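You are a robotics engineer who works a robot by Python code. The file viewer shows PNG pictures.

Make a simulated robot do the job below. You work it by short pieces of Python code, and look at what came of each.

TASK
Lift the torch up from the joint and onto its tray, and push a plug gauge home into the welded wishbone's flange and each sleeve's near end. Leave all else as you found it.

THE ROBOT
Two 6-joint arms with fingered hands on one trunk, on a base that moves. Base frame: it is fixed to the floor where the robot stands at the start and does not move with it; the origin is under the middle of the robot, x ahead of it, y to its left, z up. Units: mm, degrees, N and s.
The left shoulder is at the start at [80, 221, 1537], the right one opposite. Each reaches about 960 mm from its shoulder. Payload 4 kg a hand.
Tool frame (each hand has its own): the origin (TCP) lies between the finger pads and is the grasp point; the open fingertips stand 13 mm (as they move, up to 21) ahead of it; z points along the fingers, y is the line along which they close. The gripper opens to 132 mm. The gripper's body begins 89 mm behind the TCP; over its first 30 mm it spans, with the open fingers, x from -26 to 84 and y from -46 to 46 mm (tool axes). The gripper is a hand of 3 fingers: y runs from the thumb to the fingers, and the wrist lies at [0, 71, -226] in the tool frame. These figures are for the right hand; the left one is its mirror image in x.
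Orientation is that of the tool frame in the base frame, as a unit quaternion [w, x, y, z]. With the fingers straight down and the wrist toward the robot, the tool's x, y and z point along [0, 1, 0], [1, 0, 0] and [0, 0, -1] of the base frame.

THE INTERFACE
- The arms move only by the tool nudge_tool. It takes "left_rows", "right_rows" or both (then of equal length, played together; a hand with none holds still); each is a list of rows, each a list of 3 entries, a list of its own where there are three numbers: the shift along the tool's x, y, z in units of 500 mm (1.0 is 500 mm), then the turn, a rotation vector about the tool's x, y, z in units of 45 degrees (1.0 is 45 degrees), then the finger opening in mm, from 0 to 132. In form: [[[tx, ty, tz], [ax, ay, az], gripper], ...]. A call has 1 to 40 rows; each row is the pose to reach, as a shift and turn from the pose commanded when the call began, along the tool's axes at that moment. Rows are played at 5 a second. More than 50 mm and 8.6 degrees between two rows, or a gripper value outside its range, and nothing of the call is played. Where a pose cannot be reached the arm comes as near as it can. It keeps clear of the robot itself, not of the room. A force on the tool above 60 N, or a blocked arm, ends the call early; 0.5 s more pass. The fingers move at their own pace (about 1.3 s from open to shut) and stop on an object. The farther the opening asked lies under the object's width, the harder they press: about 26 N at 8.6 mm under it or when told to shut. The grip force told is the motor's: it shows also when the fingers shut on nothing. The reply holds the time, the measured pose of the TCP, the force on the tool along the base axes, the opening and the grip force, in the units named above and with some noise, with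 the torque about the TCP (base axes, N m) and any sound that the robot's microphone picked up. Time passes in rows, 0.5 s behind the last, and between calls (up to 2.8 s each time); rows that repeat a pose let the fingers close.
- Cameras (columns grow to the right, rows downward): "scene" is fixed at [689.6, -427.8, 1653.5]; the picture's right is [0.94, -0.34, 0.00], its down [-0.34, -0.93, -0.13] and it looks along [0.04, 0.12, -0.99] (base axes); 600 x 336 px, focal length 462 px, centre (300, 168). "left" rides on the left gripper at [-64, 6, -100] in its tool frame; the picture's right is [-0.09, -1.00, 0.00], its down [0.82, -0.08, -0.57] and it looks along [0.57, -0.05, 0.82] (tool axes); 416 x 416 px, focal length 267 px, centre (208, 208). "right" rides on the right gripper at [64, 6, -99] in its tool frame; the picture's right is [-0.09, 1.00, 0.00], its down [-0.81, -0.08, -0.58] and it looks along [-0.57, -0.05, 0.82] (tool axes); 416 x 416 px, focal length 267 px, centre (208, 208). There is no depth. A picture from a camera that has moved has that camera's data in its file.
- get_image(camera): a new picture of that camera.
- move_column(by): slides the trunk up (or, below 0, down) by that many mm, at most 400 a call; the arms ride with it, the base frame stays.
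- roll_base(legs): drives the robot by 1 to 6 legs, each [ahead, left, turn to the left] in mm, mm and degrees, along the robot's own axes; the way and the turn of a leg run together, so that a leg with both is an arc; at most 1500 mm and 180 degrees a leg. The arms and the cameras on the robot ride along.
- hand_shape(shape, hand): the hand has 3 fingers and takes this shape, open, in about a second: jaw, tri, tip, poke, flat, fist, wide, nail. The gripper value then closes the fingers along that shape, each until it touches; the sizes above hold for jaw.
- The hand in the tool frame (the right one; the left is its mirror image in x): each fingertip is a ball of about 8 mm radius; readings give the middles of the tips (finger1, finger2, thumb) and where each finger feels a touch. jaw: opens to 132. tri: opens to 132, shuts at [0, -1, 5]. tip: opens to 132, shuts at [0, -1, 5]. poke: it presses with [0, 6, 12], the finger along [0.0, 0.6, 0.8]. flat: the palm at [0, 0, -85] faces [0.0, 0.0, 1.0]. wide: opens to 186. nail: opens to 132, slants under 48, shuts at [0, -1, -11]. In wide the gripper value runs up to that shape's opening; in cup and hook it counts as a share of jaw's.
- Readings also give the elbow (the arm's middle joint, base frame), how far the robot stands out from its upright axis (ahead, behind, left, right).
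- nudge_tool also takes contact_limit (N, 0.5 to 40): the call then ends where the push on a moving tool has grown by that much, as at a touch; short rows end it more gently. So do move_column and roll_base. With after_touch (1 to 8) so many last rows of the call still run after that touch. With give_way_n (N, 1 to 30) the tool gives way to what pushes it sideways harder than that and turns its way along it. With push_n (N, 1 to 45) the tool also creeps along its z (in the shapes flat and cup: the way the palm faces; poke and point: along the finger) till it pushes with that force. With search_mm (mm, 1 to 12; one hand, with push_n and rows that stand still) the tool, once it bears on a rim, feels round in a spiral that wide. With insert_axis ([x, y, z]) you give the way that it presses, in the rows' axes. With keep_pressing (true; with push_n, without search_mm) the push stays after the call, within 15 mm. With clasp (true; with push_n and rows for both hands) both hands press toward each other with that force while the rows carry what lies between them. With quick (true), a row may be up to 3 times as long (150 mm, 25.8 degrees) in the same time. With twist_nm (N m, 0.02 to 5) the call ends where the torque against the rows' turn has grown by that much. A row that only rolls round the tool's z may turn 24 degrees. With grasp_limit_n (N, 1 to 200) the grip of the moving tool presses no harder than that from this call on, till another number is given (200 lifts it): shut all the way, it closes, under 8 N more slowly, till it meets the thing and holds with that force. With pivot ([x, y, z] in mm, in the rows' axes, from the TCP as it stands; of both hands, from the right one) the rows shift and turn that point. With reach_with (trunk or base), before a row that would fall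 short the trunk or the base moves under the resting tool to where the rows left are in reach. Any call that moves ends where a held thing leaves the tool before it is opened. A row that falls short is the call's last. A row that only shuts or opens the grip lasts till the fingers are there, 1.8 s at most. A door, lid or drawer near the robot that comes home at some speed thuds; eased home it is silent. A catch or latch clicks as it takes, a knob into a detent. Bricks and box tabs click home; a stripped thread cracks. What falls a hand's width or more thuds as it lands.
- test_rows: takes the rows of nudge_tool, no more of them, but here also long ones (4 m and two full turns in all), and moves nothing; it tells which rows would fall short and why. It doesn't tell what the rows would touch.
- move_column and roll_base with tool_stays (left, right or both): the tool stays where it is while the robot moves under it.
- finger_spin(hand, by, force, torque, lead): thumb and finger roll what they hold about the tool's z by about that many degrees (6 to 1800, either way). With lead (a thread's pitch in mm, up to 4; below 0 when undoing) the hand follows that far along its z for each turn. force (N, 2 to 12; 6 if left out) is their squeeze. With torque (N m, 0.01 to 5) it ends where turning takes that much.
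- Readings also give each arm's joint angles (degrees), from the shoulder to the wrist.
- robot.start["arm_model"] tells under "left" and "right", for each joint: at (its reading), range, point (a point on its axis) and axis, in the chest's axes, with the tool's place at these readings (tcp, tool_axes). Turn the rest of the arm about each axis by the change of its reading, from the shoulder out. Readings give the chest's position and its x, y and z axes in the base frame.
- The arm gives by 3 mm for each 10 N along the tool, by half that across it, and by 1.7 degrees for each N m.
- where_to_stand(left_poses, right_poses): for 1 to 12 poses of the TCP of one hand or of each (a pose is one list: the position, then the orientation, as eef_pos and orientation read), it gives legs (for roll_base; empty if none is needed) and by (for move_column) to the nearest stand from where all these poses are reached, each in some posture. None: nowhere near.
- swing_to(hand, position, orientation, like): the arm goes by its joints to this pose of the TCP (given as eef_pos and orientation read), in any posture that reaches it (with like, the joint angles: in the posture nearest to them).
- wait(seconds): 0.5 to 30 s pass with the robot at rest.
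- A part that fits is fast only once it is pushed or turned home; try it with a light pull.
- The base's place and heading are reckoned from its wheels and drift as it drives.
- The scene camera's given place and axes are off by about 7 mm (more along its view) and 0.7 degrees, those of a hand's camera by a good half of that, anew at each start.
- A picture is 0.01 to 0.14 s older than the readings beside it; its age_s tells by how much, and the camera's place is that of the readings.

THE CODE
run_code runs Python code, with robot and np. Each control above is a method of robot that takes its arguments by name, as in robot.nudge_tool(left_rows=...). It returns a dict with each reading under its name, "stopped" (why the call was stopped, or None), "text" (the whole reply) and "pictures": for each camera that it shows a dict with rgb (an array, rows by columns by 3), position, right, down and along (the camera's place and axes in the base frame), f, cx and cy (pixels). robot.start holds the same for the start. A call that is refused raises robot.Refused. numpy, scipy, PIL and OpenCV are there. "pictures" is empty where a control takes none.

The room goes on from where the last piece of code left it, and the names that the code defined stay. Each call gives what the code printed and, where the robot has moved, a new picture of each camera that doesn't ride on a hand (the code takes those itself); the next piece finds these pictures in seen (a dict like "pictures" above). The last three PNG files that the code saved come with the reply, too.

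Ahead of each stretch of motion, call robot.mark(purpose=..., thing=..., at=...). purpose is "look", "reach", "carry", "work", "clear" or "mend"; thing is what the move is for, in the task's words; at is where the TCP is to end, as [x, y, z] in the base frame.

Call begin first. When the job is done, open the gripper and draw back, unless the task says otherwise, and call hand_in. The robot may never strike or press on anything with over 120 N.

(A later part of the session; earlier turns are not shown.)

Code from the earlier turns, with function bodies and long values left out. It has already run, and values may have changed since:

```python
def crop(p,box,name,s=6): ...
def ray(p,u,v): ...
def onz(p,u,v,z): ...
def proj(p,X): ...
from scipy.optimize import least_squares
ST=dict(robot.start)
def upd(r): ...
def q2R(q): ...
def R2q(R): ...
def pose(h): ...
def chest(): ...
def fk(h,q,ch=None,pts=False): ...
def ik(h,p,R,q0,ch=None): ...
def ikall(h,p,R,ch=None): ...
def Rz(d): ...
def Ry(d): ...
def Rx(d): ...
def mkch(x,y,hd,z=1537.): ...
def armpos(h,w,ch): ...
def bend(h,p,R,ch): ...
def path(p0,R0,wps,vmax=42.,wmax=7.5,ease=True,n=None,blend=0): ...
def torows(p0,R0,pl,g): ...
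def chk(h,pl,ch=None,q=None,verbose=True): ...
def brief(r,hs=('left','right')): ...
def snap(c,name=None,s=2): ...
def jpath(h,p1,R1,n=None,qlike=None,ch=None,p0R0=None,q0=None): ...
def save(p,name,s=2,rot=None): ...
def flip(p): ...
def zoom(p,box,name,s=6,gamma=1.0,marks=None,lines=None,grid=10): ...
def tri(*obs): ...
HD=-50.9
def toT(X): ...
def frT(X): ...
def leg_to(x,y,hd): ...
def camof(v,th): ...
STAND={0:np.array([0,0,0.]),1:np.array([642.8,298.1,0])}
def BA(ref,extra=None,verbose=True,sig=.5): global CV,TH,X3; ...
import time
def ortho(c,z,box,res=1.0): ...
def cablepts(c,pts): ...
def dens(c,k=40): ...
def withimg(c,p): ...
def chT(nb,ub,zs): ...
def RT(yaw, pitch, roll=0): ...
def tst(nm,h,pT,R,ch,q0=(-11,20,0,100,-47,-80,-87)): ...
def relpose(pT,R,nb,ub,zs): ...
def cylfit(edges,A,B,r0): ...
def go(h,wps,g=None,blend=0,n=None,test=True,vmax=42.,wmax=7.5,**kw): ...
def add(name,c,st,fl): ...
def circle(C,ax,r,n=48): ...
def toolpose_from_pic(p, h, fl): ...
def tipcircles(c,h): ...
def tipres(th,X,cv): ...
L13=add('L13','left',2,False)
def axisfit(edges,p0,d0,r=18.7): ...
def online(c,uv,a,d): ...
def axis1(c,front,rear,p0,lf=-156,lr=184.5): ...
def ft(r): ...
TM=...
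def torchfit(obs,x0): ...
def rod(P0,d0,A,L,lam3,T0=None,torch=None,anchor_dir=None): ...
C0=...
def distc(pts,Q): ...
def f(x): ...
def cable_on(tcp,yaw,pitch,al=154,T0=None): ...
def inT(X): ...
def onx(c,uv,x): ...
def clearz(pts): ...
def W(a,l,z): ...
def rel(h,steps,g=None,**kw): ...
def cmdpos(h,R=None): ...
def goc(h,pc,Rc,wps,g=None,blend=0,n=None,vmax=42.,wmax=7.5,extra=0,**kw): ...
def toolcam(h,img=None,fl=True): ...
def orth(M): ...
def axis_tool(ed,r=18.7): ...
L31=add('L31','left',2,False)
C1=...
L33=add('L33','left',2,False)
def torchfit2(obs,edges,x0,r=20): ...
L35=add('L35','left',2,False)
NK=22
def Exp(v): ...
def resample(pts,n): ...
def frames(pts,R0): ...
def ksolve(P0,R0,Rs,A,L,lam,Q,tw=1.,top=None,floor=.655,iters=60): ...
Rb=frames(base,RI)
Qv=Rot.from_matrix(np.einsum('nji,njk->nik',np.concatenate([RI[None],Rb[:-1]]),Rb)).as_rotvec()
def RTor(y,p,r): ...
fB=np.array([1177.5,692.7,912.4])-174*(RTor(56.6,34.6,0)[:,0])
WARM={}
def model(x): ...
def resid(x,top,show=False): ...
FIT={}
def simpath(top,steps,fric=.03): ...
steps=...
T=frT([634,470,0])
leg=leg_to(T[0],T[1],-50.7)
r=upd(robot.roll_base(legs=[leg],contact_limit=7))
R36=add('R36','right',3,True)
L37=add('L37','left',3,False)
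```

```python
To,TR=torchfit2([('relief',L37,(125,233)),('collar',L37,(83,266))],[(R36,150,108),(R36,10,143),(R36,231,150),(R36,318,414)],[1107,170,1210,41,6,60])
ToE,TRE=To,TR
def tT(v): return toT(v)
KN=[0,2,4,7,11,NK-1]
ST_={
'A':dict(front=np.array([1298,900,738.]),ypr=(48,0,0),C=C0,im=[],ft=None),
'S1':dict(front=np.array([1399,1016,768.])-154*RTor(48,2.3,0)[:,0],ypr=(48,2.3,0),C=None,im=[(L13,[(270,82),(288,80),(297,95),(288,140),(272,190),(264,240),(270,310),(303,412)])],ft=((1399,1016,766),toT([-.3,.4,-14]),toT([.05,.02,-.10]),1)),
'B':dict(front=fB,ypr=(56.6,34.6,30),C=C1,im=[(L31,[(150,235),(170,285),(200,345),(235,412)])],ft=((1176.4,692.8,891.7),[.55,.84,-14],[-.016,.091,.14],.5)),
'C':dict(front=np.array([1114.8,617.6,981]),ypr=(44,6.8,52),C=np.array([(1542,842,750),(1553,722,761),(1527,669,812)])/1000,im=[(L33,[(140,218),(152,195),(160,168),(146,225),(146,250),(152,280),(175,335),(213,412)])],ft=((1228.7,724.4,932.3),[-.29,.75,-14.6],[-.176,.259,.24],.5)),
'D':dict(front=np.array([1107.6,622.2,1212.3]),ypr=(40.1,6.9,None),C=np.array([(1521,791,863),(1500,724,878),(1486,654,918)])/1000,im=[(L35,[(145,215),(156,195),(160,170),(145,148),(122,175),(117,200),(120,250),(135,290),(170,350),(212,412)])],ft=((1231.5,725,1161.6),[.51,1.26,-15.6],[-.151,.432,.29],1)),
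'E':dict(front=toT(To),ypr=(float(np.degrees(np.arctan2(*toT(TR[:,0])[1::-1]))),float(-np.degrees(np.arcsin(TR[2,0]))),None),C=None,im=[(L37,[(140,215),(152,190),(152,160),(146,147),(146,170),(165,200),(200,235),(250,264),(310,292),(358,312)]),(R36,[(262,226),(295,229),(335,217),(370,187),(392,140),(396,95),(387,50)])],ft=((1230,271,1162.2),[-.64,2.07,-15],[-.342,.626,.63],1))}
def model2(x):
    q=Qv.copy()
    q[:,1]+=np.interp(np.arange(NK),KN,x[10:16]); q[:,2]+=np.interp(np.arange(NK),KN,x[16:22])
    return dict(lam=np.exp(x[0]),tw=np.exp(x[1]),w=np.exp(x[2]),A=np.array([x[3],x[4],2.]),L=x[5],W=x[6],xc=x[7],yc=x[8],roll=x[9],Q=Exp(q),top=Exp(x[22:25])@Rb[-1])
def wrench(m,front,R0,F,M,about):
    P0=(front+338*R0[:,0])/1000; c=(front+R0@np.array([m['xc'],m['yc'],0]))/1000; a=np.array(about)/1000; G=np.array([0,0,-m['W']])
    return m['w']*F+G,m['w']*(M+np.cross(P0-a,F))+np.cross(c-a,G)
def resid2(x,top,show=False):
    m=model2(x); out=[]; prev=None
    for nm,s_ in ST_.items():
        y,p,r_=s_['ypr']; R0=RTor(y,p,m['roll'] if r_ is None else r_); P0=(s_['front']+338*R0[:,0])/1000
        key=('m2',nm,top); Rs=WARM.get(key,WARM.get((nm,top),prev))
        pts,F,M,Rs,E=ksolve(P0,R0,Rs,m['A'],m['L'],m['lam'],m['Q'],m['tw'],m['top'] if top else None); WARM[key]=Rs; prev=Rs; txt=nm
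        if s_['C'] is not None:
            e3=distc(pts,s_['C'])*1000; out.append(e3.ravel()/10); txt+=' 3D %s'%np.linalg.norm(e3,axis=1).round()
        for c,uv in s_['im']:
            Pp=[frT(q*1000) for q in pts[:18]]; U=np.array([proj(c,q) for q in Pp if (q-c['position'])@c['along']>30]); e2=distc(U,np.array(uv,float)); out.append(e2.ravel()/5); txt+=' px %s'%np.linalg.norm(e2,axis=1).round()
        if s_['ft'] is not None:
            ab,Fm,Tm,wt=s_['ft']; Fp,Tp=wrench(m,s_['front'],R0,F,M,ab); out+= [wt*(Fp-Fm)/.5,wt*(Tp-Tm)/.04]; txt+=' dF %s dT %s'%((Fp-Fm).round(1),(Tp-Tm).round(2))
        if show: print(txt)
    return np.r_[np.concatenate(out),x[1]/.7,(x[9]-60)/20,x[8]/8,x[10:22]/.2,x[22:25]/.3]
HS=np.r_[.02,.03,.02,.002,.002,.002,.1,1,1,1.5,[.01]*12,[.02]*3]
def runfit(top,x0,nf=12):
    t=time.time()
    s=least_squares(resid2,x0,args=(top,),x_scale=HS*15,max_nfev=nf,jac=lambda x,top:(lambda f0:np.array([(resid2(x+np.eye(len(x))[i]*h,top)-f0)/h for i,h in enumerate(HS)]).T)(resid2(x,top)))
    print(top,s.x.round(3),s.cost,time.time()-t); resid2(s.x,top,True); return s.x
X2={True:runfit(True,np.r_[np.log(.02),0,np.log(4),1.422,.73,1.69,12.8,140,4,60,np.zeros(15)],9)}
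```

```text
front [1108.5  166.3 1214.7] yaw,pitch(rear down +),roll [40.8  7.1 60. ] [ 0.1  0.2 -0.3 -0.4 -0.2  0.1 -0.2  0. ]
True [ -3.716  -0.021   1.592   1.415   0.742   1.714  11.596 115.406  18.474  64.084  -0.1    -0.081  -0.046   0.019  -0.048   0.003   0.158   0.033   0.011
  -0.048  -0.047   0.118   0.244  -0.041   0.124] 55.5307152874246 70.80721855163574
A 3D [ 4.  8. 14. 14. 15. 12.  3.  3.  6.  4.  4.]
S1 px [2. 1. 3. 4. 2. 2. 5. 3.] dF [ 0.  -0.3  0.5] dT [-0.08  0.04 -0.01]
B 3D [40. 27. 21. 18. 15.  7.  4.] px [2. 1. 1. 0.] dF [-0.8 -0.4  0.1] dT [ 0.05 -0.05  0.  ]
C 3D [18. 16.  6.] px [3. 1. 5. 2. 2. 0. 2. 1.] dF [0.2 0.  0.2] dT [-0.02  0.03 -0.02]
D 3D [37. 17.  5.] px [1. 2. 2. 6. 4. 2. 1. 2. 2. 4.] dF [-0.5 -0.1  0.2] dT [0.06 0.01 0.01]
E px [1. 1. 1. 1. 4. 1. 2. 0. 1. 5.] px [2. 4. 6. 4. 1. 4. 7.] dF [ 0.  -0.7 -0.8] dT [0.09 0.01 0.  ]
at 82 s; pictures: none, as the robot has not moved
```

```python
m=model2(X2[True]); RsE=WARM[('m2','E',True)]
def sim2(steps,Rs,roll,fric,al=163,quiet=False):
    # steps: (n,u,z of the axis point at the grip), yaw, pitch
    for (n,u,z),yaw,pitch in steps:
        G=np.array([n,u,z],float)
        for it in range(60):
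            R0=RTor(yaw,pitch,roll); front=G-al*R0[:,0]; P0=(front+338*R0[:,0])/1000
            pts,F,M,Rs,E=ksolve(P0,R0,Rs,m['A'],m['L'],m['lam'],m['Q'],m['tw'],m['top'])
            Fp,Tp=wrench(m,front,R0,F,M,G); Tl=RTor(yaw,pitch,0).T@Tp
            if abs(Tl[0])<=fric: break
            roll+=np.sign(Tl[0])*5
        i=np.argmin(pts[:,2]); hand=np.array([n-40,u+30,z+90])/1000; Dn=dens(pts[4:],5); j=np.argmin(np.linalg.norm(Dn-hand,axis=1))
        if not quiet: print((n,u,z),yaw,'roll %.0f'%roll,'Fc',(m['w']*F).round(1),'T',Tl.round(2),'low',(pts[i]*1000).round(),'umin %.0f'%(pts[:,1].min()*1000),'hand %.0f'%(1000*np.linalg.norm(Dn[j]-hand)),'E %.2f'%(E*m['w']))
    return pts,Rs,roll
G0=toT(ToE+163*TRE[:,0]); print(G0)
way=[((1231,272,1194),41,7),((1250,220,1180),33,7),((1280,160,1150),25,7),((1320,110,1100),17,6),((1370,90,1030),12,5),((1420,85,950),10,4),((1440,85,860),9,2),((1440,85,800),9,1),((1440,85,745),9,0)]
for fr in (.15,.3,9):
    print('friction',fr); pts,Rs,ro=sim2(way,RsE,m['roll'],fr); print((pts[:9]*1000).round())
```

```text
[1230.852  272.008 1194.448]
friction 0.15
(1231, 272, 1194) 41 roll 84 Fc [-0.5  1.5 -3.9] T [0.14 0.48 0.65] low [1501.  367.  910.] umin 253 hand 391 E 11.73
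(1250, 220, 1180) 33 roll 84 Fc [ 1.   1.3 -3.5] T [ 0.12  0.24 -0.07] low [1437.  255.  918.] umin 253 hand 178 E 11.75
(1280, 160, 1150) 25 roll 99 Fc [ 1.   1.4 -2.8] T [ 0.15  0.15 -0.09] low [1429.  230.  885.] umin 227 hand 259 E 11.66
(1320, 110, 1100) 17 roll 164 Fc [ 0.3  0.1 -3. ] T [ 0.13  0.41 -0.38] low [1577.  384.  866.] umin 161 hand 482 E 11.47
(1370, 90, 1030) 12 roll 174 Fc [ 0.1  0.3 -2.7] T [ 0.15  0.4  -0.24] low [1644.  378.  846.] umin 126 hand 475 E 11.27
(1420, 85, 950) 10 roll 189 Fc [-0.   0.4 -2.5] T [ 0.13  0.39 -0.12] low [1735.  323.  823.] umin 115 hand 466 E 11.11
(1440, 85, 860) 9 roll 204 Fc [-0.1  0.5 -2.3] T [ 0.12  0.36 -0.03] low [1769.  336.  800.] umin 112 hand 455 E 10.96
(1440, 85, 800) 9 roll 214 Fc [-0.2  0.5 -2.2] T [0.11 0.32 0.03] low [1743.  188.  776.] umin 112 hand 450 E 10.86
(1440, 85, 745) 9 roll 219 Fc [-0.3  0.7 -1.9] T [0.15 0.22 0.1 ] low [1743.  190.  737.] umin 112 hand 442 E 10.77
[[1613.  112.  745.]
 [1687.  137.  738.]
 [1743.  190.  737.]
 [1771.  261.  752.]
 [1778.  335.  775.]
 [1751.  395.  818.]
 [1711.  439.  867.]
 [1667.  476.  920.]
 [1627.  510.  978.]]
friction 0.3
(1231, 272, 1194) 41 roll 64 Fc [-0.6  1.4 -4.2] T [0.19 0.61 0.66] low [1538.  359.  921.] umin 255 hand 432 E 11.81
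(1250, 220, 1180) 33 roll 64 Fc [ 1.   1.3 -3.6] T [ 0.15  0.25 -0.04] low [1459.  214.  945.] umin 211 hand 159 E 11.82
(1280, 160, 1150) 25 roll 64 Fc [ 0.8  1.6 -2.9] T [0.15 0.14 0.01] low [1448.  135.  937.] umin 135 hand 188 E 11.78
(1320, 110, 1100) 17 roll 64 Fc [ 0.6  2.2 -1.9] T [0.15 0.01 0.14] low [1523.   65.  907.] umin 65 hand 179 E 11.75
(1370, 90, 1030) 12 roll 64 Fc [ 0.2  3.1 -0.6] T [ 0.1  -0.14  0.3 ] low [1531.   28.  874.] umin 28 hand 144 E 11.73
(1420, 85, 950) 10 roll 64 Fc [-0.3  4.2  1. ] T [-0.14 -0.34  0.47] low [1633.    9.  842.] umin -5 hand 110 E 11.80
(1440, 85, 860) 9 roll -26 Fc [-0.1  1.3 -3.1] T [-0.28  0.3   0.19] low [1691.  115.  854.] umin 21 hand 270 E 11.38
(1440, 85, 800) 9 roll -41 Fc [-0.1  1.  -3.2] T [-0.28  0.38  0.17] low [1613.  112.  797.] umin 79 hand 326 E 11.19
(1440, 85, 745) 9 roll -51 Fc [-0.2  0.9 -3. ] T [-0.29  0.38  0.19] low [1613.  112.  745.] umin 112 hand 370 E 11.02
[[1613.  112.  745.]
 [1690.  122.  748.]
 [1760.  117.  782.]
 [1798.  113.  849.]
 [1805.  125.  926.]
 [1767.  156.  987.]
 [1715.  200. 1025.]
 [1666.  253. 1053.]
 [1621.  310. 1083.]]
friction 9
(1231, 272, 1194) 41 roll 64 Fc [-0.6  1.4 -4.2] T [0.19 0.61 0.66] low [1538.  359.  921.] umin 255 hand 432 E 11.81
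(1250, 220, 1180) 33 roll 64 Fc [ 1.   1.3 -3.6] T [ 0.15  0.25 -0.04] low [1459.  214.  945.] umin 211 hand 159 E 11.82
(1280, 160, 1150) 25 roll 64 Fc [ 0.8  1.6 -2.9] T [0.15 0.14 0.01] low [1448.  135.  937.] umin 135 hand 188 E 11.78
(1320, 110, 1100) 17 roll 64 Fc [ 0.6  2.2 -1.9] T [0.15 0.01 0.14] low [1523.   65.  907.] umin 65 hand 179 E 11.75
(1370, 90, 1030) 12 roll 64 Fc [ 0.2  3.1 -0.6] T [ 0.1  -0.14  0.3 ] low [1531.   28.  874.] umin 28 hand 144 E 11.73
(1420, 85, 950) 10 roll 64 Fc [-0.3  4.2  1. ] T [-0.14 -0.34  0.47] low [1633.    9.  842.] umin -5 hand 110 E 11.80
(1440, 85, 860) 9 roll 64 Fc [-1.   4.8  1.3] T [-0.75 -0.59  0.77] low [1732.   48.  822.] umin -41 hand 201 E 11.95
(1440, 85, 800) 9 roll 64 Fc [-1.4  4.7  1.3] T [-1.01 -0.81  1.  ] low [1690.  116.  790.] umin -16 hand 285 E 12.04
(1440, 85, 745) 9 roll 64 Fc [-1.7  4.6  1.6] T [-1.15 -1.07  1.19] low [1690.  122.  744.] umin 27 hand 345 E 12.12
[[1613.  112.  745.]
 [1690.  122.  744.]
 [1760.   89.  756.]
 [1785.   42.  812.]
 [1777.   27.  889.]
 [1740.   50.  953.]
 [1702.   93. 1005.]
 [1669.  146. 1052.]
 [1640.  199. 1102.]]
at 82 s; pictures: none, as the robot has not moved
```

```python
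for nm,way in [('yaw here',[((1231,272,1194),y,7) for y in (33,25,15,5,-5)]),
               ('yaw, going right',[((1235,255,1190),32,7),((1240,235,1185),22,7),((1245,215,1180),12,7),((1250,195,1175),2,7)]),
               ('lower and yaw',[((1240,262,1160),32,7),((1250,250,1120),22,7),((1260,235,1080),12,7),((1280,220,1040),2,7)]),
               ('out and yaw',[((1280,272,1180),32,7),((1330,272,1160),22,7),((1380,272,1130),12,7),((1400,250,1100),2,7)])]:
    for fr in (9,):
        print(nm,fr); pts,Rs,ro=sim2(way,RsE,m['roll'],fr)
```

```text
yaw here 9
(1231, 272, 1194) 33 roll 64 Fc [ 1.   1.2 -3.9] T [ 0.16  0.3  -0.02] low [1461.  269.  946.] umin 252 hand 132 E 11.83
(1231, 272, 1194) 25 roll 64 Fc [ 1.1  1.1 -3.6] T [ 0.16  0.24 -0.05] low [1445.  241.  949.] umin 241 hand 164 E 11.82
(1231, 272, 1194) 15 roll 64 Fc [ 1.1  1.  -3.4] T [ 0.17  0.2  -0.04] low [1426.  212.  950.] umin 212 hand 189 E 11.81
(1231, 272, 1194) 5 roll 64 Fc [ 1.1  1.  -3.2] T [ 0.18  0.18 -0.01] low [1404.  186.  951.] umin 177 hand 203 E 11.80
(1231, 272, 1194) -5 roll 64 Fc [ 1.   1.1 -3.1] T [0.19 0.17 0.02] low [1380.  163.  952.] umin 139 hand 209 E 11.79
yaw, going right 9
(1235, 255, 1190) 32 roll 64 Fc [ 1.   1.2 -3.8] T [ 0.16  0.28 -0.04] low [1456.  247.  947.] umin 238 hand 146 E 11.83
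(1240, 235, 1185) 22 roll 64 Fc [ 1.   1.2 -3.4] T [ 0.16  0.2  -0.04] low [1435.  197.  948.] umin 197 hand 186 E 11.82
(1245, 215, 1180) 12 roll 64 Fc [ 1.   1.3 -3.1] T [ 0.18  0.15 -0.01] low [1415.  155.  948.] umin 150 hand 207 E 11.81
(1250, 195, 1175) 2 roll 64 Fc [ 0.9  1.4 -2.7] T [0.19 0.12 0.05] low [1393.  119.  948.] umin 95 hand 216 E 11.82
lower and yaw 9
(1240, 262, 1160) 32 roll 64 Fc [ 0.9  1.3 -3.7] T [0.15 0.29 0.02] low [1461.  247.  925.] umin 233 hand 123 E 11.71
(1250, 250, 1120) 22 roll 64 Fc [ 0.9  1.4 -3.1] T [0.13 0.2  0.05] low [1436.  197.  907.] umin 197 hand 135 E 11.59
(1260, 235, 1080) 12 roll 64 Fc [ 0.8  1.7 -2.5] T [0.11 0.11 0.12] low [1485.  157.  880.] umin 157 hand 134 E 11.51
(1280, 220, 1040) 2 roll 64 Fc [ 0.7  2.1 -1.6] T [0.09 0.01 0.2 ] low [1459.  106.  858.] umin 106 hand 124 E 11.47
out and yaw 9
(1280, 272, 1180) 32 roll 64 Fc [ 0.9  1.2 -3.7] T [ 0.16  0.26 -0.03] low [1500.  265.  936.] umin 255 hand 137 E 11.73
(1330, 272, 1160) 22 roll 64 Fc [ 0.8  1.2 -3.2] T [ 0.16  0.19 -0.01] low [1524.  231.  923.] umin 231 hand 153 E 11.61
(1380, 272, 1130) 12 roll 64 Fc [ 0.6  1.4 -2.8] T [0.16 0.14 0.05] low [1543.  202.  907.] umin 202 hand 144 E 11.49
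(1400, 250, 1100) 2 roll 64 Fc [ 0.5  1.7 -2.2] T [0.15 0.09 0.1 ] low [1601.  142.  893.] umin 142 hand 134 E 11.45
at 82 s; pictures: none, as the robot has not moved
```

```python
def sim3(steps,Rs,roll,fric,al=163,sub=2):
    prev=None
    for st in steps:
        cur=np.r_[st[0],st[1],st[2]].astype(float); mind=1e9
        for s_ in (np.arange(1,sub+1)/sub if prev is not None else [1]):
            v=cur if prev is None else prev+(cur-prev)*s_; G=v[:3]; yaw,pitch=v[3:]
            for it in range(60):
                R0=RTor(yaw,pitch,roll); front=G-al*R0[:,0]; P0=(front+338*R0[:,0])/1000
                pts,F,M,Rs,E=ksolve(P0,R0,Rs,m['A'],m['L'],m['lam'],m['Q'],m['tw'],m['top'])
                Fp,Tp=wrench(m,front,R0,F,M,G); Tl=RTor(yaw,pitch,0).T@Tp
                if abs(Tl[0])<=fric: break
                roll+=np.sign(Tl[0])*5
            body=np.vstack([np.linspace(G/1000,P0,6),pts[1:2]]); mind=min(mind,np.linalg.norm(dens(pts[5:],5)[:,None]-body[None],axis=2).min())
        prev=cur; i=np.argmin(pts[:,2]); hand=(G+[-40,30,90])/1000
        print(st[0],st[1],'roll %.0f'%roll,'Fc',(m['w']*F).round(1),'T',Tl.round(2),'low',(pts[i]*1000).round(),'umin %.0f'%(pts[:,1].min()*1000),'hand %.0f'%(1000*np.linalg.norm(dens(pts[4:],5)-hand,axis=1).min()),'self %.0f'%(mind*1000),'E %.2f'%(E*m['w']))
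    return pts,Rs,roll
way=[((1231,272,1194),41,7),((1240,290,1100),45,7),((1260,290,1000),48,7),((1290,280,900),48,5),((1340,230,840),42,3),((1400,150,810),28,2),((1440,90,790),12,1),((1440,85,745),9,0)]
for fr in (.12,.3,9):
    print('friction',fr); pts,Rs,ro=sim3(way,RsE,m['roll'],fr); print((pts[:9]*1000).round().tolist())
    if fr==.3: RsF=Rs
print('final, roll fixed')
for yaw in (5,12,18):
  Rs=RsF
  for ro in (-50,-25,0): _,Rs,_=sim3([((1440,85,745),yaw,0)],Rs,ro,9)
```

```text
friction 0.12
(1231, 272, 1194) 41 roll 94 Fc [-0.5  1.6 -3.8] T [0.11 0.42 0.64] low [1482.  375.  906.] umin 257 hand 376 self 209 E 11.71
(1240, 290, 1100) 45 roll 94 Fc [-0.2  1.6 -3.3] T [0.05 0.3  0.5 ] low [1483.  370.  843.] umin 282 hand 300 self 175 E 11.32
(1260, 290, 1000) 48 roll 94 Fc [-0.2  1.7 -2.4] T [-0.04  0.12  0.46] low [1498.  419.  771.] umin 303 hand 265 self 151 E 11.03
(1290, 280, 900) 48 roll 54 Fc [-0.4  1.6 -2.4] T [-0.1   0.24  0.48] low [1618.  386.  755.] umin 303 hand 333 self 143 E 10.85
(1340, 230, 840) 42 roll 19 Fc [-0.3  1.4 -2.9] T [-0.1   0.44  0.38] low [1669.  356.  771.] umin 246 hand 343 self 227 E 10.91
(1400, 150, 810) 28 roll -21 Fc [-0.   1.  -3.5] T [-0.1   0.55  0.15] low [1627.  260.  797.] umin 152 hand 317 self 233 E 11.09
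(1440, 90, 790) 12 roll -116 Fc [-0.1  0.2 -2.9] T [-0.12  0.56 -0.04] low [1685.  150.  779.] umin 126 hand 461 self 239 E 10.91
(1440, 85, 745) 9 roll -116 Fc [-0.2  0.5 -2.6] T [-0.06  0.41  0.06] low [1688.  134.  741.] umin 112 hand 449 self 277 E 10.81
[[1613.0, 112.0, 745.0], [1688.0, 134.0, 741.0], [1751.0, 178.0, 750.0], [1788.0, 242.0, 776.0], [1803.0, 311.0, 808.0], [1779.0, 370.0, 853.0], [1737.0, 417.0, 899.0], [1689.0, 458.0, 944.0], [1645.0, 497.0, 995.0]]
friction 0.3
(1231, 272, 1194) 41 roll 64 Fc [-0.6  1.4 -4.2] T [0.19 0.61 0.66] low [1538.  359.  921.] umin 255 hand 432 self 260 E 11.81
(1240, 290, 1100) 45 roll 64 Fc [-0.3  1.5 -3.8] T [0.13 0.49 0.53] low [1544.  358.  861.] umin 270 hand 356 self 235 E 11.39
(1260, 290, 1000) 48 roll 64 Fc [-0.3  1.5 -3.1] T [0.02 0.34 0.48] low [1551.  416.  792.] umin 293 hand 326 self 216 E 11.04
(1290, 280, 900) 48 roll 64 Fc [-0.4  1.7 -2.1] T [-0.14  0.14  0.5 ] low [1606.  383.  747.] umin 303 hand 319 self 209 E 10.85
(1340, 230, 840) 42 roll 54 Fc [-0.6  2.  -1.6] T [-0.3   0.05  0.57] low [1652.  353.  745.] umin 250 hand 324 self 206 E 10.93
(1400, 150, 810) 28 roll 4 Fc [-0.3  1.6 -2.7] T [-0.28  0.33  0.36] low [1703.  243.  790.] umin 131 hand 322 self 220 E 11.08
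(1440, 90, 790) 12 roll -36 Fc [-0.1  1.1 -3.1] T [-0.29  0.37  0.2 ] low [1611.  126.  787.] umin 86 hand 329 self 233 E 11.15
(1440, 85, 745) 9 roll -51 Fc [-0.2  0.9 -3. ] T [-0.29  0.38  0.19] low [1613.  112.  745.] umin 112 hand 370 self 248 E 11.02
[[1613.0, 112.0, 745.0], [1690.0, 122.0, 748.0], [1760.0, 117.0, 782.0], [1798.0, 113.0, 849.0], [1805.0, 125.0, 926.0], [1767.0, 156.0, 987.0], [1715.0, 200.0, 1025.0], [1666.0, 253.0, 1053.0], [1621.0, 310.0, 1083.0]]
friction 9
(1231, 272, 1194) 41 roll 64 Fc [-0.6  1.4 -4.2] T [0.19 0.61 0.66] low [1538.  359.  921.] umin 255 hand 432 self 260 E 11.81
(1240, 290, 1100) 45 roll 64 Fc [-0.3  1.5 -3.8] T [0.13 0.49 0.53] low [1544.  358.  861.] umin 270 hand 356 self 235 E 11.39
(1260, 290, 1000) 48 roll 64 Fc [-0.3  1.5 -3.1] T [0.02 0.34 0.48] low [1551.  416.  792.] umin 293 hand 326 self 216 E 11.04
(1290, 280, 900) 48 roll 64 Fc [-0.4  1.7 -2.1] T [-0.14  0.14  0.5 ] low [1606.  383.  747.] umin 303 hand 319 self 209 E 10.85
(1340, 230, 840) 42 roll 64 Fc [-0.7  2.2 -1.1] T [-0.34 -0.08  0.62] low [1645.  353.  738.] umin 250 hand 316 self 203 E 10.97
(1400, 150, 810) 28 roll 64 Fc [-1.1  3.2  0.1] T [-0.66 -0.39  0.85] low [1695.  247.  761.] umin 126 hand 310 self 198 E 11.41
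(1440, 90, 790) 12 roll 64 Fc [-1.4  4.5  1.2] T [-1.   -0.8   1.03] low [1754.   95.  779.] umin 10 hand 303 self 202 E 11.98
(1440, 85, 745) 9 roll 64 Fc [-1.7  4.6  1.6] T [-1.15 -1.07  1.19] low [1690.  122.  744.] umin 27 hand 345 self 218 E 12.12
[[1613.0, 112.0, 745.0], [1690.0, 122.0, 744.0], [1760.0, 89.0, 756.0], [1785.0, 42.0, 812.0], [1777.0, 27.0, 889.0], [1740.0, 50.0, 953.0], [1702.0, 93.0, 1005.0], [1669.0, 146.0, 1052.0], [1640.0, 199.0, 1102.0]]
final, roll fixed
(1440, 85, 745) 5 roll -50 Fc [-0.2  1.  -2.8] T [-0.32  0.29  0.23] low [1614.  100.  745.] umin 91 hand 363 self 253 E 11.04
(1440, 85, 745) 5 roll -25 Fc [-0.4  1.8 -2.1] T [-0.49  0.04  0.4 ] low [1614.  100.  745.] umin 49 hand 341 self 247 E 11.14
(1440, 85, 745) 5 roll 0 Fc [-0.7  2.6 -1.1] T [-0.71 -0.25  0.59] low [1614.  100.  745.] umin 19 hand 331 self 241 E 11.31
(1440, 85, 745) 12 roll -50 Fc [-0.1  0.8 -3.1] T [-0.28  0.42  0.17] low [1611.  121.  745.] umin 121 hand 373 self 252 E 11.01
(1440, 85, 745) 12 roll -25 Fc [-0.4  1.6 -2.4] T [-0.44  0.17  0.36] low [1611.  121.  745.] umin 80 hand 352 self 246 E 11.09
(1440, 85, 745) 12 roll 0 Fc [-0.7  2.4 -1.4] T [-0.65 -0.11  0.57] low [1611.  121.  745.] umin 51 hand 344 self 240 E 11.24
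(1440, 85, 745) 18 roll -50 Fc [-0.1  0.7 -3.3] T [-0.23  0.53  0.12] low [1606.  139.  745.] umin 139 hand 382 self 252 E 11.00
(1440, 85, 745) 18 roll -25 Fc [-0.4  1.4 -2.6] T [-0.39  0.28  0.33] low [1606.  139.  745.] umin 109 hand 361 self 246 E 11.06
(1440, 85, 745) 18 roll 0 Fc [-0.7  2.2 -1.7] T [-0.6  -0.    0.55] low [1683.  155.  745.] umin 81 hand 355 self 240 E 11.18
at 82 s; pictures: none, as the robot has not moved
```

```python
way=[((1231,272,1194),41,7),((1231,272,1120),41,7),((1231,272,1044),41,7),((1280,235,970),50,6),((1335,195,900),47,4),((1400,130,865),33,2),((1440,70,850),14,1)]
for fr in (.15,.35):
    print('friction',fr); pts,Rs,ro=sim3(way,RsE,m['roll'],fr)
pp,RR=pose('right'); GT=RR.T@(ToE+163*TRE[:,0]-pp); DT=RR.T@TRE[:,0]; print('grip point in tool',GT,'dir',DT)
def handfor(G,yaw,pitch,roll=5):
    # hand pose that puts the cradled torch's grip point at G with that yaw and pitch
    R=Rz(HD)@RTor(yaw,pitch,roll)@(Rz(HD)@RTor(40.8,7.1,5)).T@RR
    return frT(G)-R@GT,R
for (G,y,p),zs in zip(way[2:],(1382,1382,1382,1382,1382)):
    p_,R_=handfor(G,y,p); tst(str(G[2]),'right',toT(p_),R_,chT(633,456,zs),q0=ST['right_joint angles'])
for (G,y,p),zs in zip(way[2:],(1280,)*5):
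    p_,R_=handfor(G,y,p); tst(str(G[2]),'right',toT(p_),R_,chT(633,456,zs),q0=ST['right_joint angles'])
```

```text
friction 0.15
(1231, 272, 1194) 41 roll 84 Fc [-0.5  1.5 -3.9] T [0.14 0.48 0.65] low [1501.  367.  910.] umin 253 hand 391 self 224 E 11.73
(1231, 272, 1120) 41 roll 84 Fc [-0.1  1.6 -3.6] T [0.09 0.39 0.49] low [1491.  325.  867.] umin 238 hand 293 self 171 E 11.46
(1231, 272, 1044) 41 roll 84 Fc [-0.   1.7 -3. ] T [0.02 0.26 0.47] low [1494.  373.  813.] umin 247 hand 270 self 155 E 11.22
(1280, 235, 970) 50 roll 84 Fc [-0.4  1.8 -2.2] T [-0.09  0.11  0.54] low [1547.  363.  768.] umin 271 hand 302 self 164 E 11.06
(1335, 195, 900) 47 roll 44 Fc [-0.5  1.7 -2.6] T [-0.13  0.32  0.51] low [1631.  352.  786.] umin 232 hand 337 self 188 E 11.03
(1400, 130, 865) 33 roll -1 Fc [-0.1  1.3 -3.2] T [-0.13  0.49  0.25] low [1694.  247.  840.] umin 117 hand 292 self 221 E 11.24
(1440, 70, 850) 14 roll -121 Fc [ 0.   0.1 -3.1] T [-0.14  0.64 -0.12] low [1744.  185.  831.] umin 112 hand 469 self 226 E 11.07
friction 0.35
(1231, 272, 1194) 41 roll 64 Fc [-0.6  1.4 -4.2] T [0.19 0.61 0.66] low [1538.  359.  921.] umin 255 hand 432 self 260 E 11.81
(1231, 272, 1120) 41 roll 64 Fc [-0.2  1.5 -3.9] T [0.14 0.51 0.52] low [1533.  317.  881.] umin 228 hand 337 self 216 E 11.52
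(1231, 272, 1044) 41 roll 64 Fc [-0.1  1.6 -3.4] T [0.06 0.41 0.49] low [1529.  367.  828.] umin 236 hand 315 self 201 E 11.26
(1280, 235, 970) 50 roll 64 Fc [-0.4  1.6 -2.8] T [-0.05  0.29  0.53] low [1580.  367.  783.] umin 273 hand 341 self 210 E 11.05
(1335, 195, 900) 47 roll 64 Fc [-0.6  2.  -1.8] T [-0.21  0.1   0.59] low [1616.  352.  772.] umin 234 hand 316 self 201 E 11.05
(1400, 130, 865) 33 roll 34 Fc [-0.6  2.2 -2. ] T [-0.34  0.17  0.54] low [1688.  247.  819.] umin 108 hand 296 self 188 E 11.26
(1440, 70, 850) 14 roll -16 Fc [-0.2  1.5 -2.9] T [-0.33  0.29  0.27] low [1687.  121.  846.] umin 19 hand 284 self 217 E 11.38
grip point in tool [-14.632   3.546 -28.551] dir [-0.85  -0.094  0.518]
1044       [  -0.   14.    0.  116.  -10.  -91. -129.] err 0 elbow [ 844.  236. 1029.]
970        [   7.   17.    0.   98.    1.  -74. -141.] err 0 elbow [ 859.  219. 1036.]
900        [  10.   23.    0.   77.    3.  -57. -141.] err 0 elbow [ 893.  204. 1053.]
865        [  13.   35.    0.   51.   -5.  -42. -127.] err 0 elbow [ 952.  180. 1097.]
850        [ 14.  54.   0.  12. -34. -28. -86.] err 1 elbow [1028.  155. 1192.]
1044       [  -0.   25.    0.  121.  -10. -107. -132.] err 0 elbow [909. 236. 958.]
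970        [   7.   24.    0.  106.    1.  -89. -140.] err 0 elbow [900. 215. 954.]
900        [  10.   26.    0.   89.    3.  -73. -140.] err 0 elbow [911. 201. 962.]
865        [  13.   34.    0.   69.   -4.  -60. -129.] err 0 elbow [949. 180. 992.]
850        [  14.   42.    0.   53.  -19.  -54. -106.] err 0 elbow [ 983.  167. 1026.]
at 82 s; pictures: none, as the robot has not moved
```

```python
r=upd(robot.move_column(by=-200)); brief(r,('right',)); ft(r)
if not r['stopped']:
    r=go('right',[handfor((1280,235,950),48,6),handfor((1340,190,900),45,4)],blend=2,vmax=16,wmax=3); ft(r)
R38=add('R38','right',3,True); L39=add('L39','left',3,False)
S5=robot.get_image(camera='scene')['pictures']['scene']; cs5=withimg(CV['S'],S5)
zoom(R38,(0,0,416,416),'right.png',2,.9,grid=20); zoom(L39,(0,0,416,416),'a.png',2.5,.8,grid=20)
```

```text
t 85.7 stopped: None
right [985.2, -784.1, 963.5] [0.213, 0.051, 0.975, 0.04] F [0.5, 1.3, -14.3] T [-0.06, 0.51, 0.56] w 0.2 25.9 q [0.4, 13.5, 0.0, 118.1, -9.4, -91.7, -129.9]
base [753.1, -203.7, -50.4] chest [761.7, -209.3, 1333.5]
  > right_touch: [-, [-14.4, 17.9, -7.0], [3.8, -25.0, -66.4]]
T-frame F [ -0.694   1.208 -14.3  ] T [-0.434  0.275  0.56 ] | tool F [ 5.579 -0.096 13.24 ] T [-0.117  0.557 -0.504]
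t 89.1 stopped: None
right [991.1, -919.5, 866.1] [0.242, 0.02, 0.969, 0.045] F [-0.1, 1.4, -13.9] T [-0.24, 0.3, 0.57] w 0.2 26.0 q [11.1, 22.9, 0.0, 85.3, 2.0, -65.3, -139.3]
base [753.1, -203.7, -50.4] chest [760.8, -209.4, 1334.0]
  > right_touch: [-, [-14.6, 23.6, -18.6], [3.9, -24.7, -66.2]]
  > right joints allow a turn about the tool's z of: [100.0, -20.0]
TCP in table frame [1338.6  189.2  866.1] tips [[12.6, 3.6, 1.4], [-12.3, 7.1, 2.8], [-0.4, 2.0, 1.1]]
T-frame F [ -1.15    0.805 -13.9  ] T [-0.384  0.003  0.57 ] | tool F [ 6.667  0.045 12.277] T [-0.036  0.35  -0.591]
pic 38 right [ 888.1 -917.7  924. ] [ 0.889 -0.025 -0.457]
pic 39 left [1349.6 -364.1 1261.6] [-0.046 -0.892 -0.449]
at 89 s; pictures: scene, right.png, a.png
```

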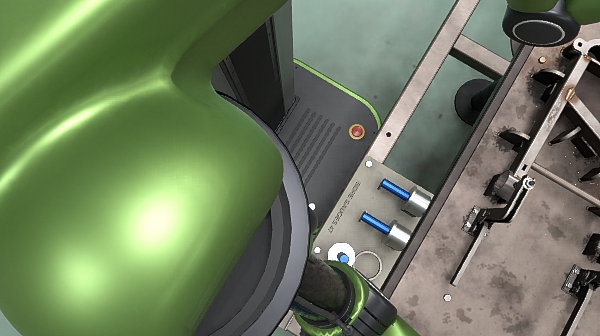

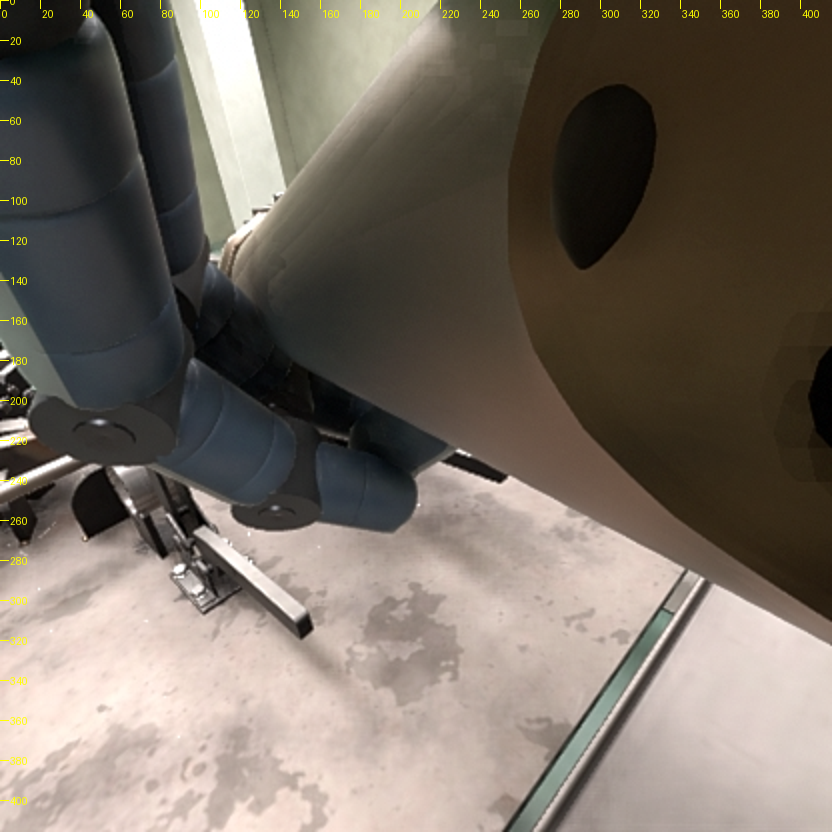

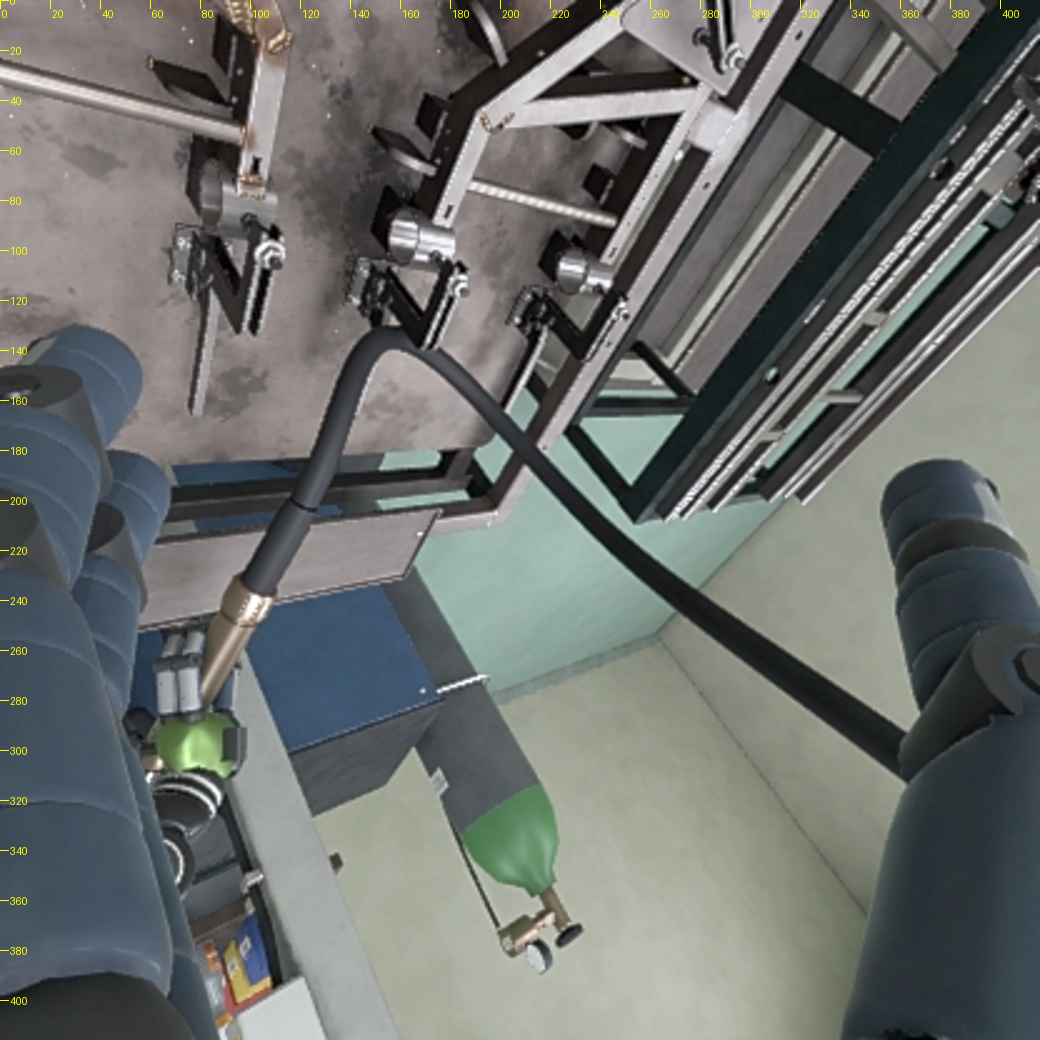

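```python
zoom(L39,(40,110,230,330),'a.png',5,.8)
pp,RR=pose('right')
To,TR=torchfit2([('relief',L39,(121,204)),('collar',L39,(102,235))],[(R38,215,8),(R38,140,100),(R38,150,183),(R38,412,322)],[1270,60,980,65,20,60])
for k in ('front','collar','relief'): X=To+TR@np.array(TM[k]); print(k,toT(X).round(),'tool',(RR.T@(X-pp)).round())
print('dir tool',RR.T@TR[:,0], 'along at TCP',(pp-To)@TR[:,0])
for t in ST.get('right_touch',[]) or []: print(t)
```

```text
front [1238.6  111.4  998.1] yaw,pitch(rear down +),roll [32.4 38.2 60. ] [ 1.4  1.3  1.5  0.6 -4.  -8.8  1.5  2.3]
front [1239.  111.  998.] tool [  49.   39. -172.]
collar [1396.  211.  852.] tool [-42. -31.  35.]
relief [1463.  254.  789.] tool [-81. -61. 124.]
dir tool [-0.384 -0.296  0.875] along at TCP 180.74160347973327
None
[-14.6, 23.6, -18.6]
[3.9, -24.7, -66.2]
at 89 s; pictures: a.png
```

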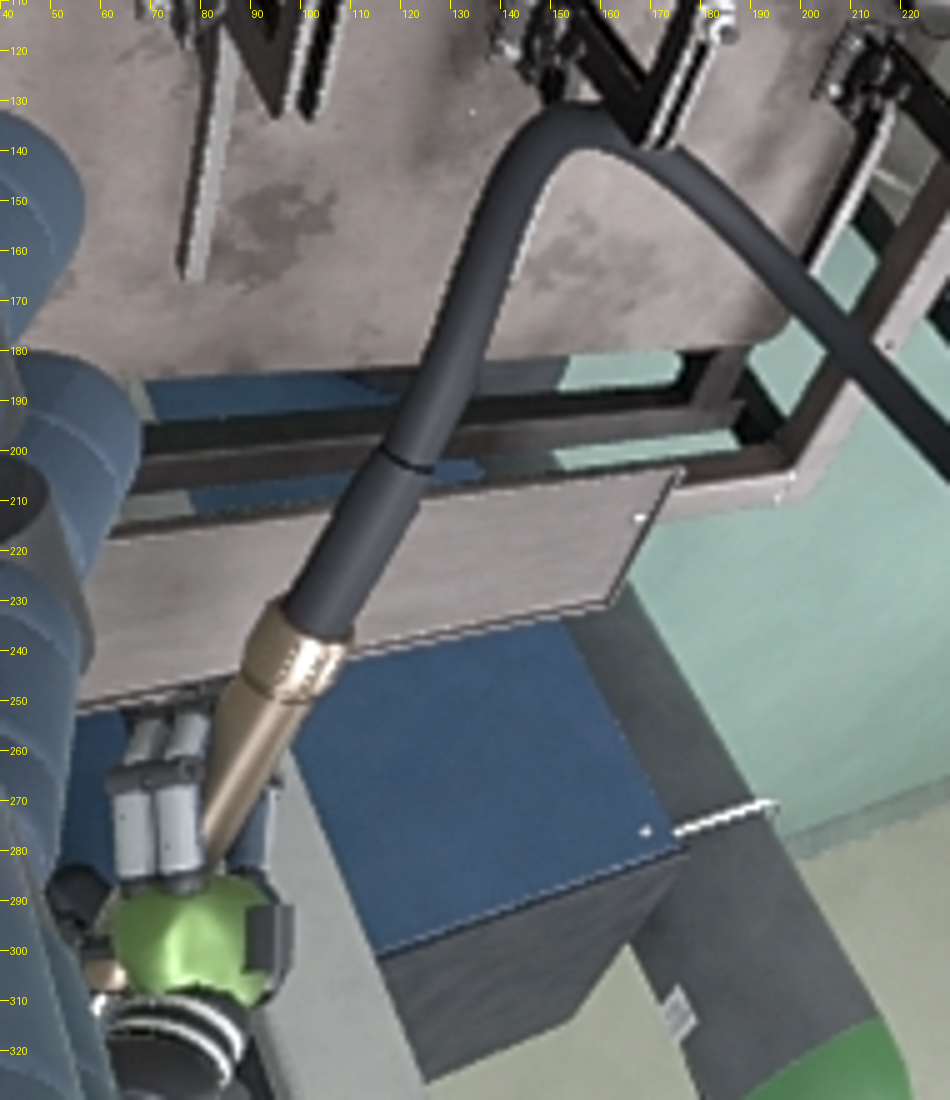

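```python
def torchfit3(obs,edges,touch,x0,r=20,prior=None):
    def g(x): return frT(x[:3]),Rz(HD)@Rz(x[3])@Ry(x[4])@Rx(x[5])
    def f(x):
        o,R=g(x); out=[proj(c,o+R@np.array(TM[k]))-uv for k,c,uv in obs]
        for c,u_,v_ in edges:
            oo,e=ray(c,u_,v_); n=np.cross(R[:,0],e); out.append([(abs((oo-o)@n)/np.linalg.norm(n)-r)*.7])
        for X in touch:
            v=X-o; out.append([(np.linalg.norm(v-(v@R[:,0])*R[:,0])-r)*.5])
        out.append([(x[5]-x0[5])/100])
        return np.concatenate(out)
    s=least_squares(f,x0); print('front',s.x[:3].round(1),'yaw,pitch(rear down +),roll',s.x[3:].round(1),s.fun.round(1)); return g(s.x)
tch=[pp+RR@np.array(t) for t in ST['right_touch'] if t is not None]
d=RR@np.array([-.7,.4,.6]); d/=np.linalg.norm(d); a=pp+RR@np.array([-14,8,-33.])
x0=np.r_[toT(a-150*d),np.degrees(np.arctan2(*toT(d)[1::-1])),-np.degrees(np.arcsin(d[2])),40]; print(x0)
To,TR=torchfit3([('relief',L39,(121.5,202)),('collar',L39,(102,235))],[(R38,215,8),(R38,140,100),(R38,150,183),(R38,412,322)],tch,x0)
for k in ('front','collar','relief'): X=To+TR@np.array(TM[k]); print(k,toT(X).round(),'tool',(RR.T@(X-pp)).round())
print('dir tool',RR.T@TR[:,0], 'along of touches',[(t-To)@TR[:,0] for t in tch])
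P0=toT(To+338*TR[:,0])/1000
y_=float(np.degrees(np.arctan2(*toT(TR[:,0])[1::-1]))); p_=float(-np.degrees(np.arcsin(TR[2,0]))); lines=[]
_,Rs0,_=sim3(way[:5],RsE,m['roll'],9)
for ro in (64,40,20):
    R0=RTor(y_,p_,ro); pts,F,M,Rs,E=ksolve(P0,R0,Rs0,m['A'],m['L'],m['lam'],m['Q'],m['tw'],m['top']); print(ro,wrench(m,toT(To),R0,F,M,toT(pp)),(pts[:7]*1000).round().tolist()); lines.append([frT(q*1000) for q in pts[:14]])
zoom(L39,(0,0,416,416),'a.png',2.5,.8,grid=20,lines=lines)
```

```text
[1294.412   46.851  926.519   74.821    9.246   40.   ]
front [1287.2   49.4  933.1] yaw,pitch(rear down +),roll [69.7 11.2 40. ] [-0.2 -0.3 -0.3  0.  -0.1 -0.2 -0.  -0.8  0.6 -1.   0. ]
front [1287.   49.  933.] tool [  90.  -44. -129.]
collar [1368.  267.  887.] tool [-78.  30.  21.]
relief [1402.  360.  867.] tool [-150.   61.   85.]
dir tool [-0.709  0.311  0.633] along of touches [np.float64(165.13649054548173), np.float64(106.88593301480184)]
(1231, 272, 1194) 41 roll 64 Fc [-0.6  1.4 -4.2] T [0.19 0.61 0.66] low [1538.  359.  921.] umin 255 hand 432 self 260 E 11.81
(1231, 272, 1120) 41 roll 64 Fc [-0.2  1.5 -3.9] T [0.14 0.51 0.52] low [1533.  317.  881.] umin 228 hand 337 self 216 E 11.52
(1231, 272, 1044) 41 roll 64 Fc [-0.1  1.6 -3.4] T [0.06 0.41 0.49] low [1529.  367.  828.] umin 236 hand 315 self 201 E 11.26
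(1280, 235, 970) 50 roll 64 Fc [-0.4  1.6 -2.8] T [-0.05  0.29  0.53] low [1580.  367.  783.] umin 273 hand 341 self 210 E 11.05
(1335, 195, 900) 47 roll 64 Fc [-0.6  2.  -1.8] T [-0.21  0.1   0.59] low [1616.  352.  772.] umin 234 hand 316 self 201 E 11.05
64 (array([ -0.778,   1.384, -13.478]), array([-0.272, -0.053,  0.581])) [[1402.0, 360.0, 867.0], [1429.0, 427.0, 837.0], [1468.0, 463.0, 780.0], [1529.0, 456.0, 732.0], [1602.0, 431.0, 723.0], [1652.0, 398.0, 773.0], [1667.0, 387.0, 849.0]]
40 (array([ -0.716,   1.085, -14.282]), array([-0.486,  0.144,  0.51 ])) [[1402.0, 360.0, 867.0], [1431.0, 426.0, 838.0], [1476.0, 464.0, 787.0], [1541.0, 464.0, 744.0], [1617.0, 448.0, 734.0], [1673.0, 419.0, 780.0], [1695.0, 406.0, 853.0]]
20 (array([ -0.665,   0.847, -14.856]), array([-0.652,  0.316,  0.448])) [[1402.0, 360.0, 867.0], [1432.0, 426.0, 839.0], [1480.0, 467.0, 793.0], [1547.0, 474.0, 754.0], [1624.0, 467.0, 743.0], [1686.0, 444.0, 784.0], [1715.0, 431.0, 855.0]]
at 89 s; pictures: a.png
```

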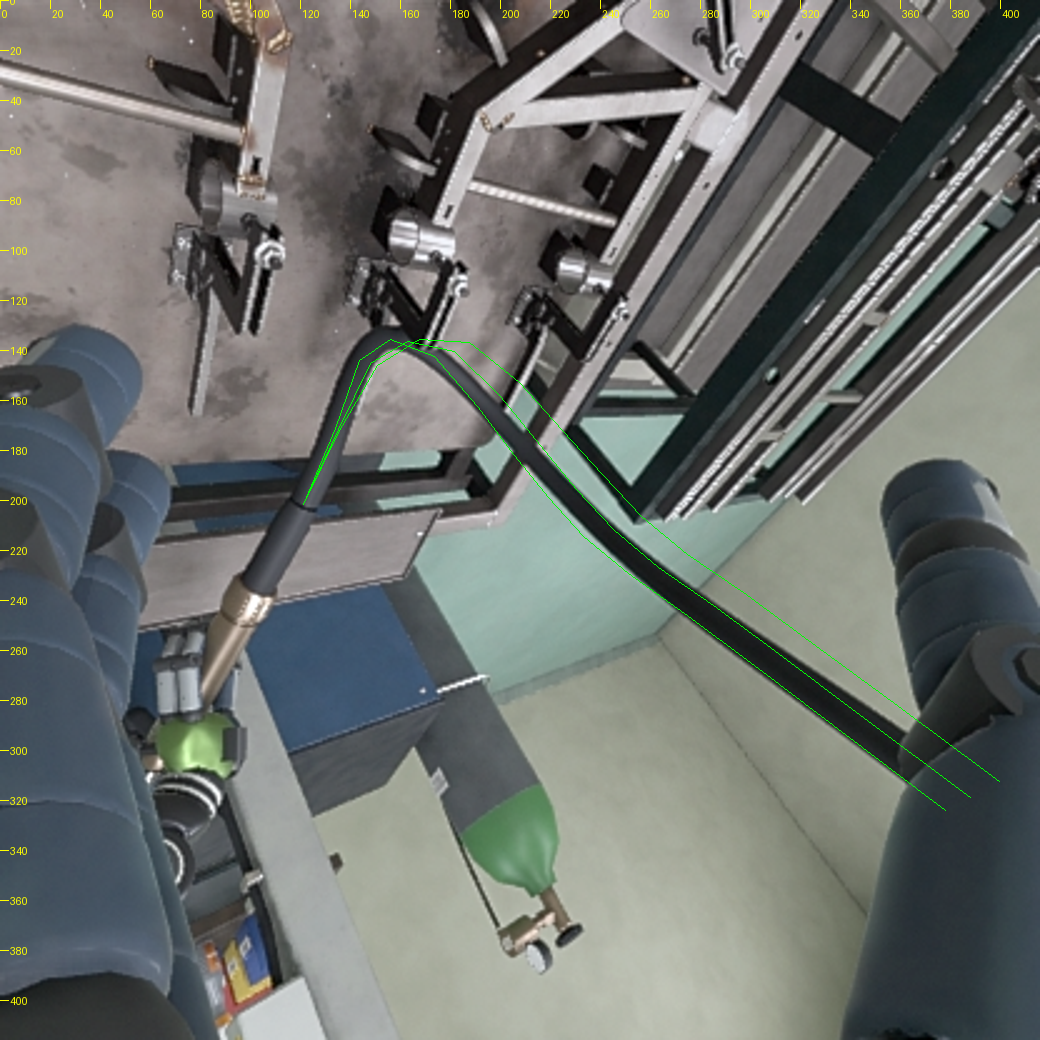

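```python
def setgrip(To,TR,al=163):
    global GT,RH0,YP0
    pp,RR=pose('right'); GT=RR.T@(To+al*TR[:,0]-pp); RH0=RR; YP0=(float(np.degrees(np.arctan2(*toT(TR[:,0])[1::-1]))),float(-np.degrees(np.arcsin(TR[2,0])))); print('G',toT(To+al*TR[:,0]).round(),YP0)
def handfor(G,yaw,pitch,droll=0):
    R=Rz(HD)@RTor(yaw,pitch,droll)@(Rz(HD)@RTor(*YP0,0)).T@RH0
    return frT(G)-R@GT,R
setgrip(To,TR)
for G,y,p,dr in [((1390,135,860),40,8,-8),((1440,90,835),8,5,-12)]:
    p_,R_=handfor(G,y,p,dr); tst(str(G[2]),'right',toT(p_),R_,chT(633,456,1334),q0=ST['right_joint angles']); tst(str(G[2]),'right',toT(p_),R_,chT(633,456,1250),q0=ST['right_joint angles'])
r=go('right',[handfor((1390,135,865),42,8,-8)],vmax=12,wmax=2.8); ft(r)
R40=add('R40','right',3,True); L41=add('L41','left',3,False)
zoom(R40,(0,0,416,416),'right.png',2,.9,grid=20); zoom(L41,(0,80,300,380),'a.png',3.5,.8,grid=20)
```

```text
G [1343.  199.  901.] (69.65763029585024, 11.21603089377631)
860        [   9.   25.    0.   71.  -26.  -51. -101.] err 0 elbow [ 904.  204. 1011.]
860        [   9.   26.    0.   83.  -22.  -63. -107.] err 0 elbow [913. 203. 933.]
835        [  5.  40.   0.  39. -56. -60. -50.] err 0 elbow [ 985.  214. 1074.]
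835        [  5.  37.   0.  59. -50. -70. -65.] err 0 elbow [970. 215. 975.]
t 92.5 stopped: None
right [972.1, -996.9, 829.6] [0.279, 0.227, 0.931, -0.072] F [0.4, 1.8, -13.3] T [-0.34, 0.53, 0.55] w 0.2 26.3 q [10.6, 23.7, 0.0, 75.0, -22.5, -52.5, -105.1]
base [753.1, -203.7, -50.4] chest [760.8, -209.8, 1334.0]
  > right_touch: [-, [-15.0, 23.9, -16.0], [3.8, -27.2, -55.6]]
  > right joints allow a turn about the tool's z of: [300.0, -40.0]
TCP in table frame [1386.7  125.7  829.6] tips [[12.6, 3.6, 1.4], [-12.3, 7.1, 2.8], [-0.4, 2.0, 1.1]]
T-frame F [ -1.145   1.446 -13.3  ] T [-0.626  0.07   0.55 ] | tool F [ 7.725  1.879 10.82 ] T [ 0.151  0.309 -0.762]
pic 40 right [ 877.9 -940.7  876. ] [ 0.798 -0.477 -0.367]
pic 41 left [1349.7 -364.3 1261.5] [-0.046 -0.892 -0.45 ]
at 93 s; pictures: scene, right.png, a.png
```

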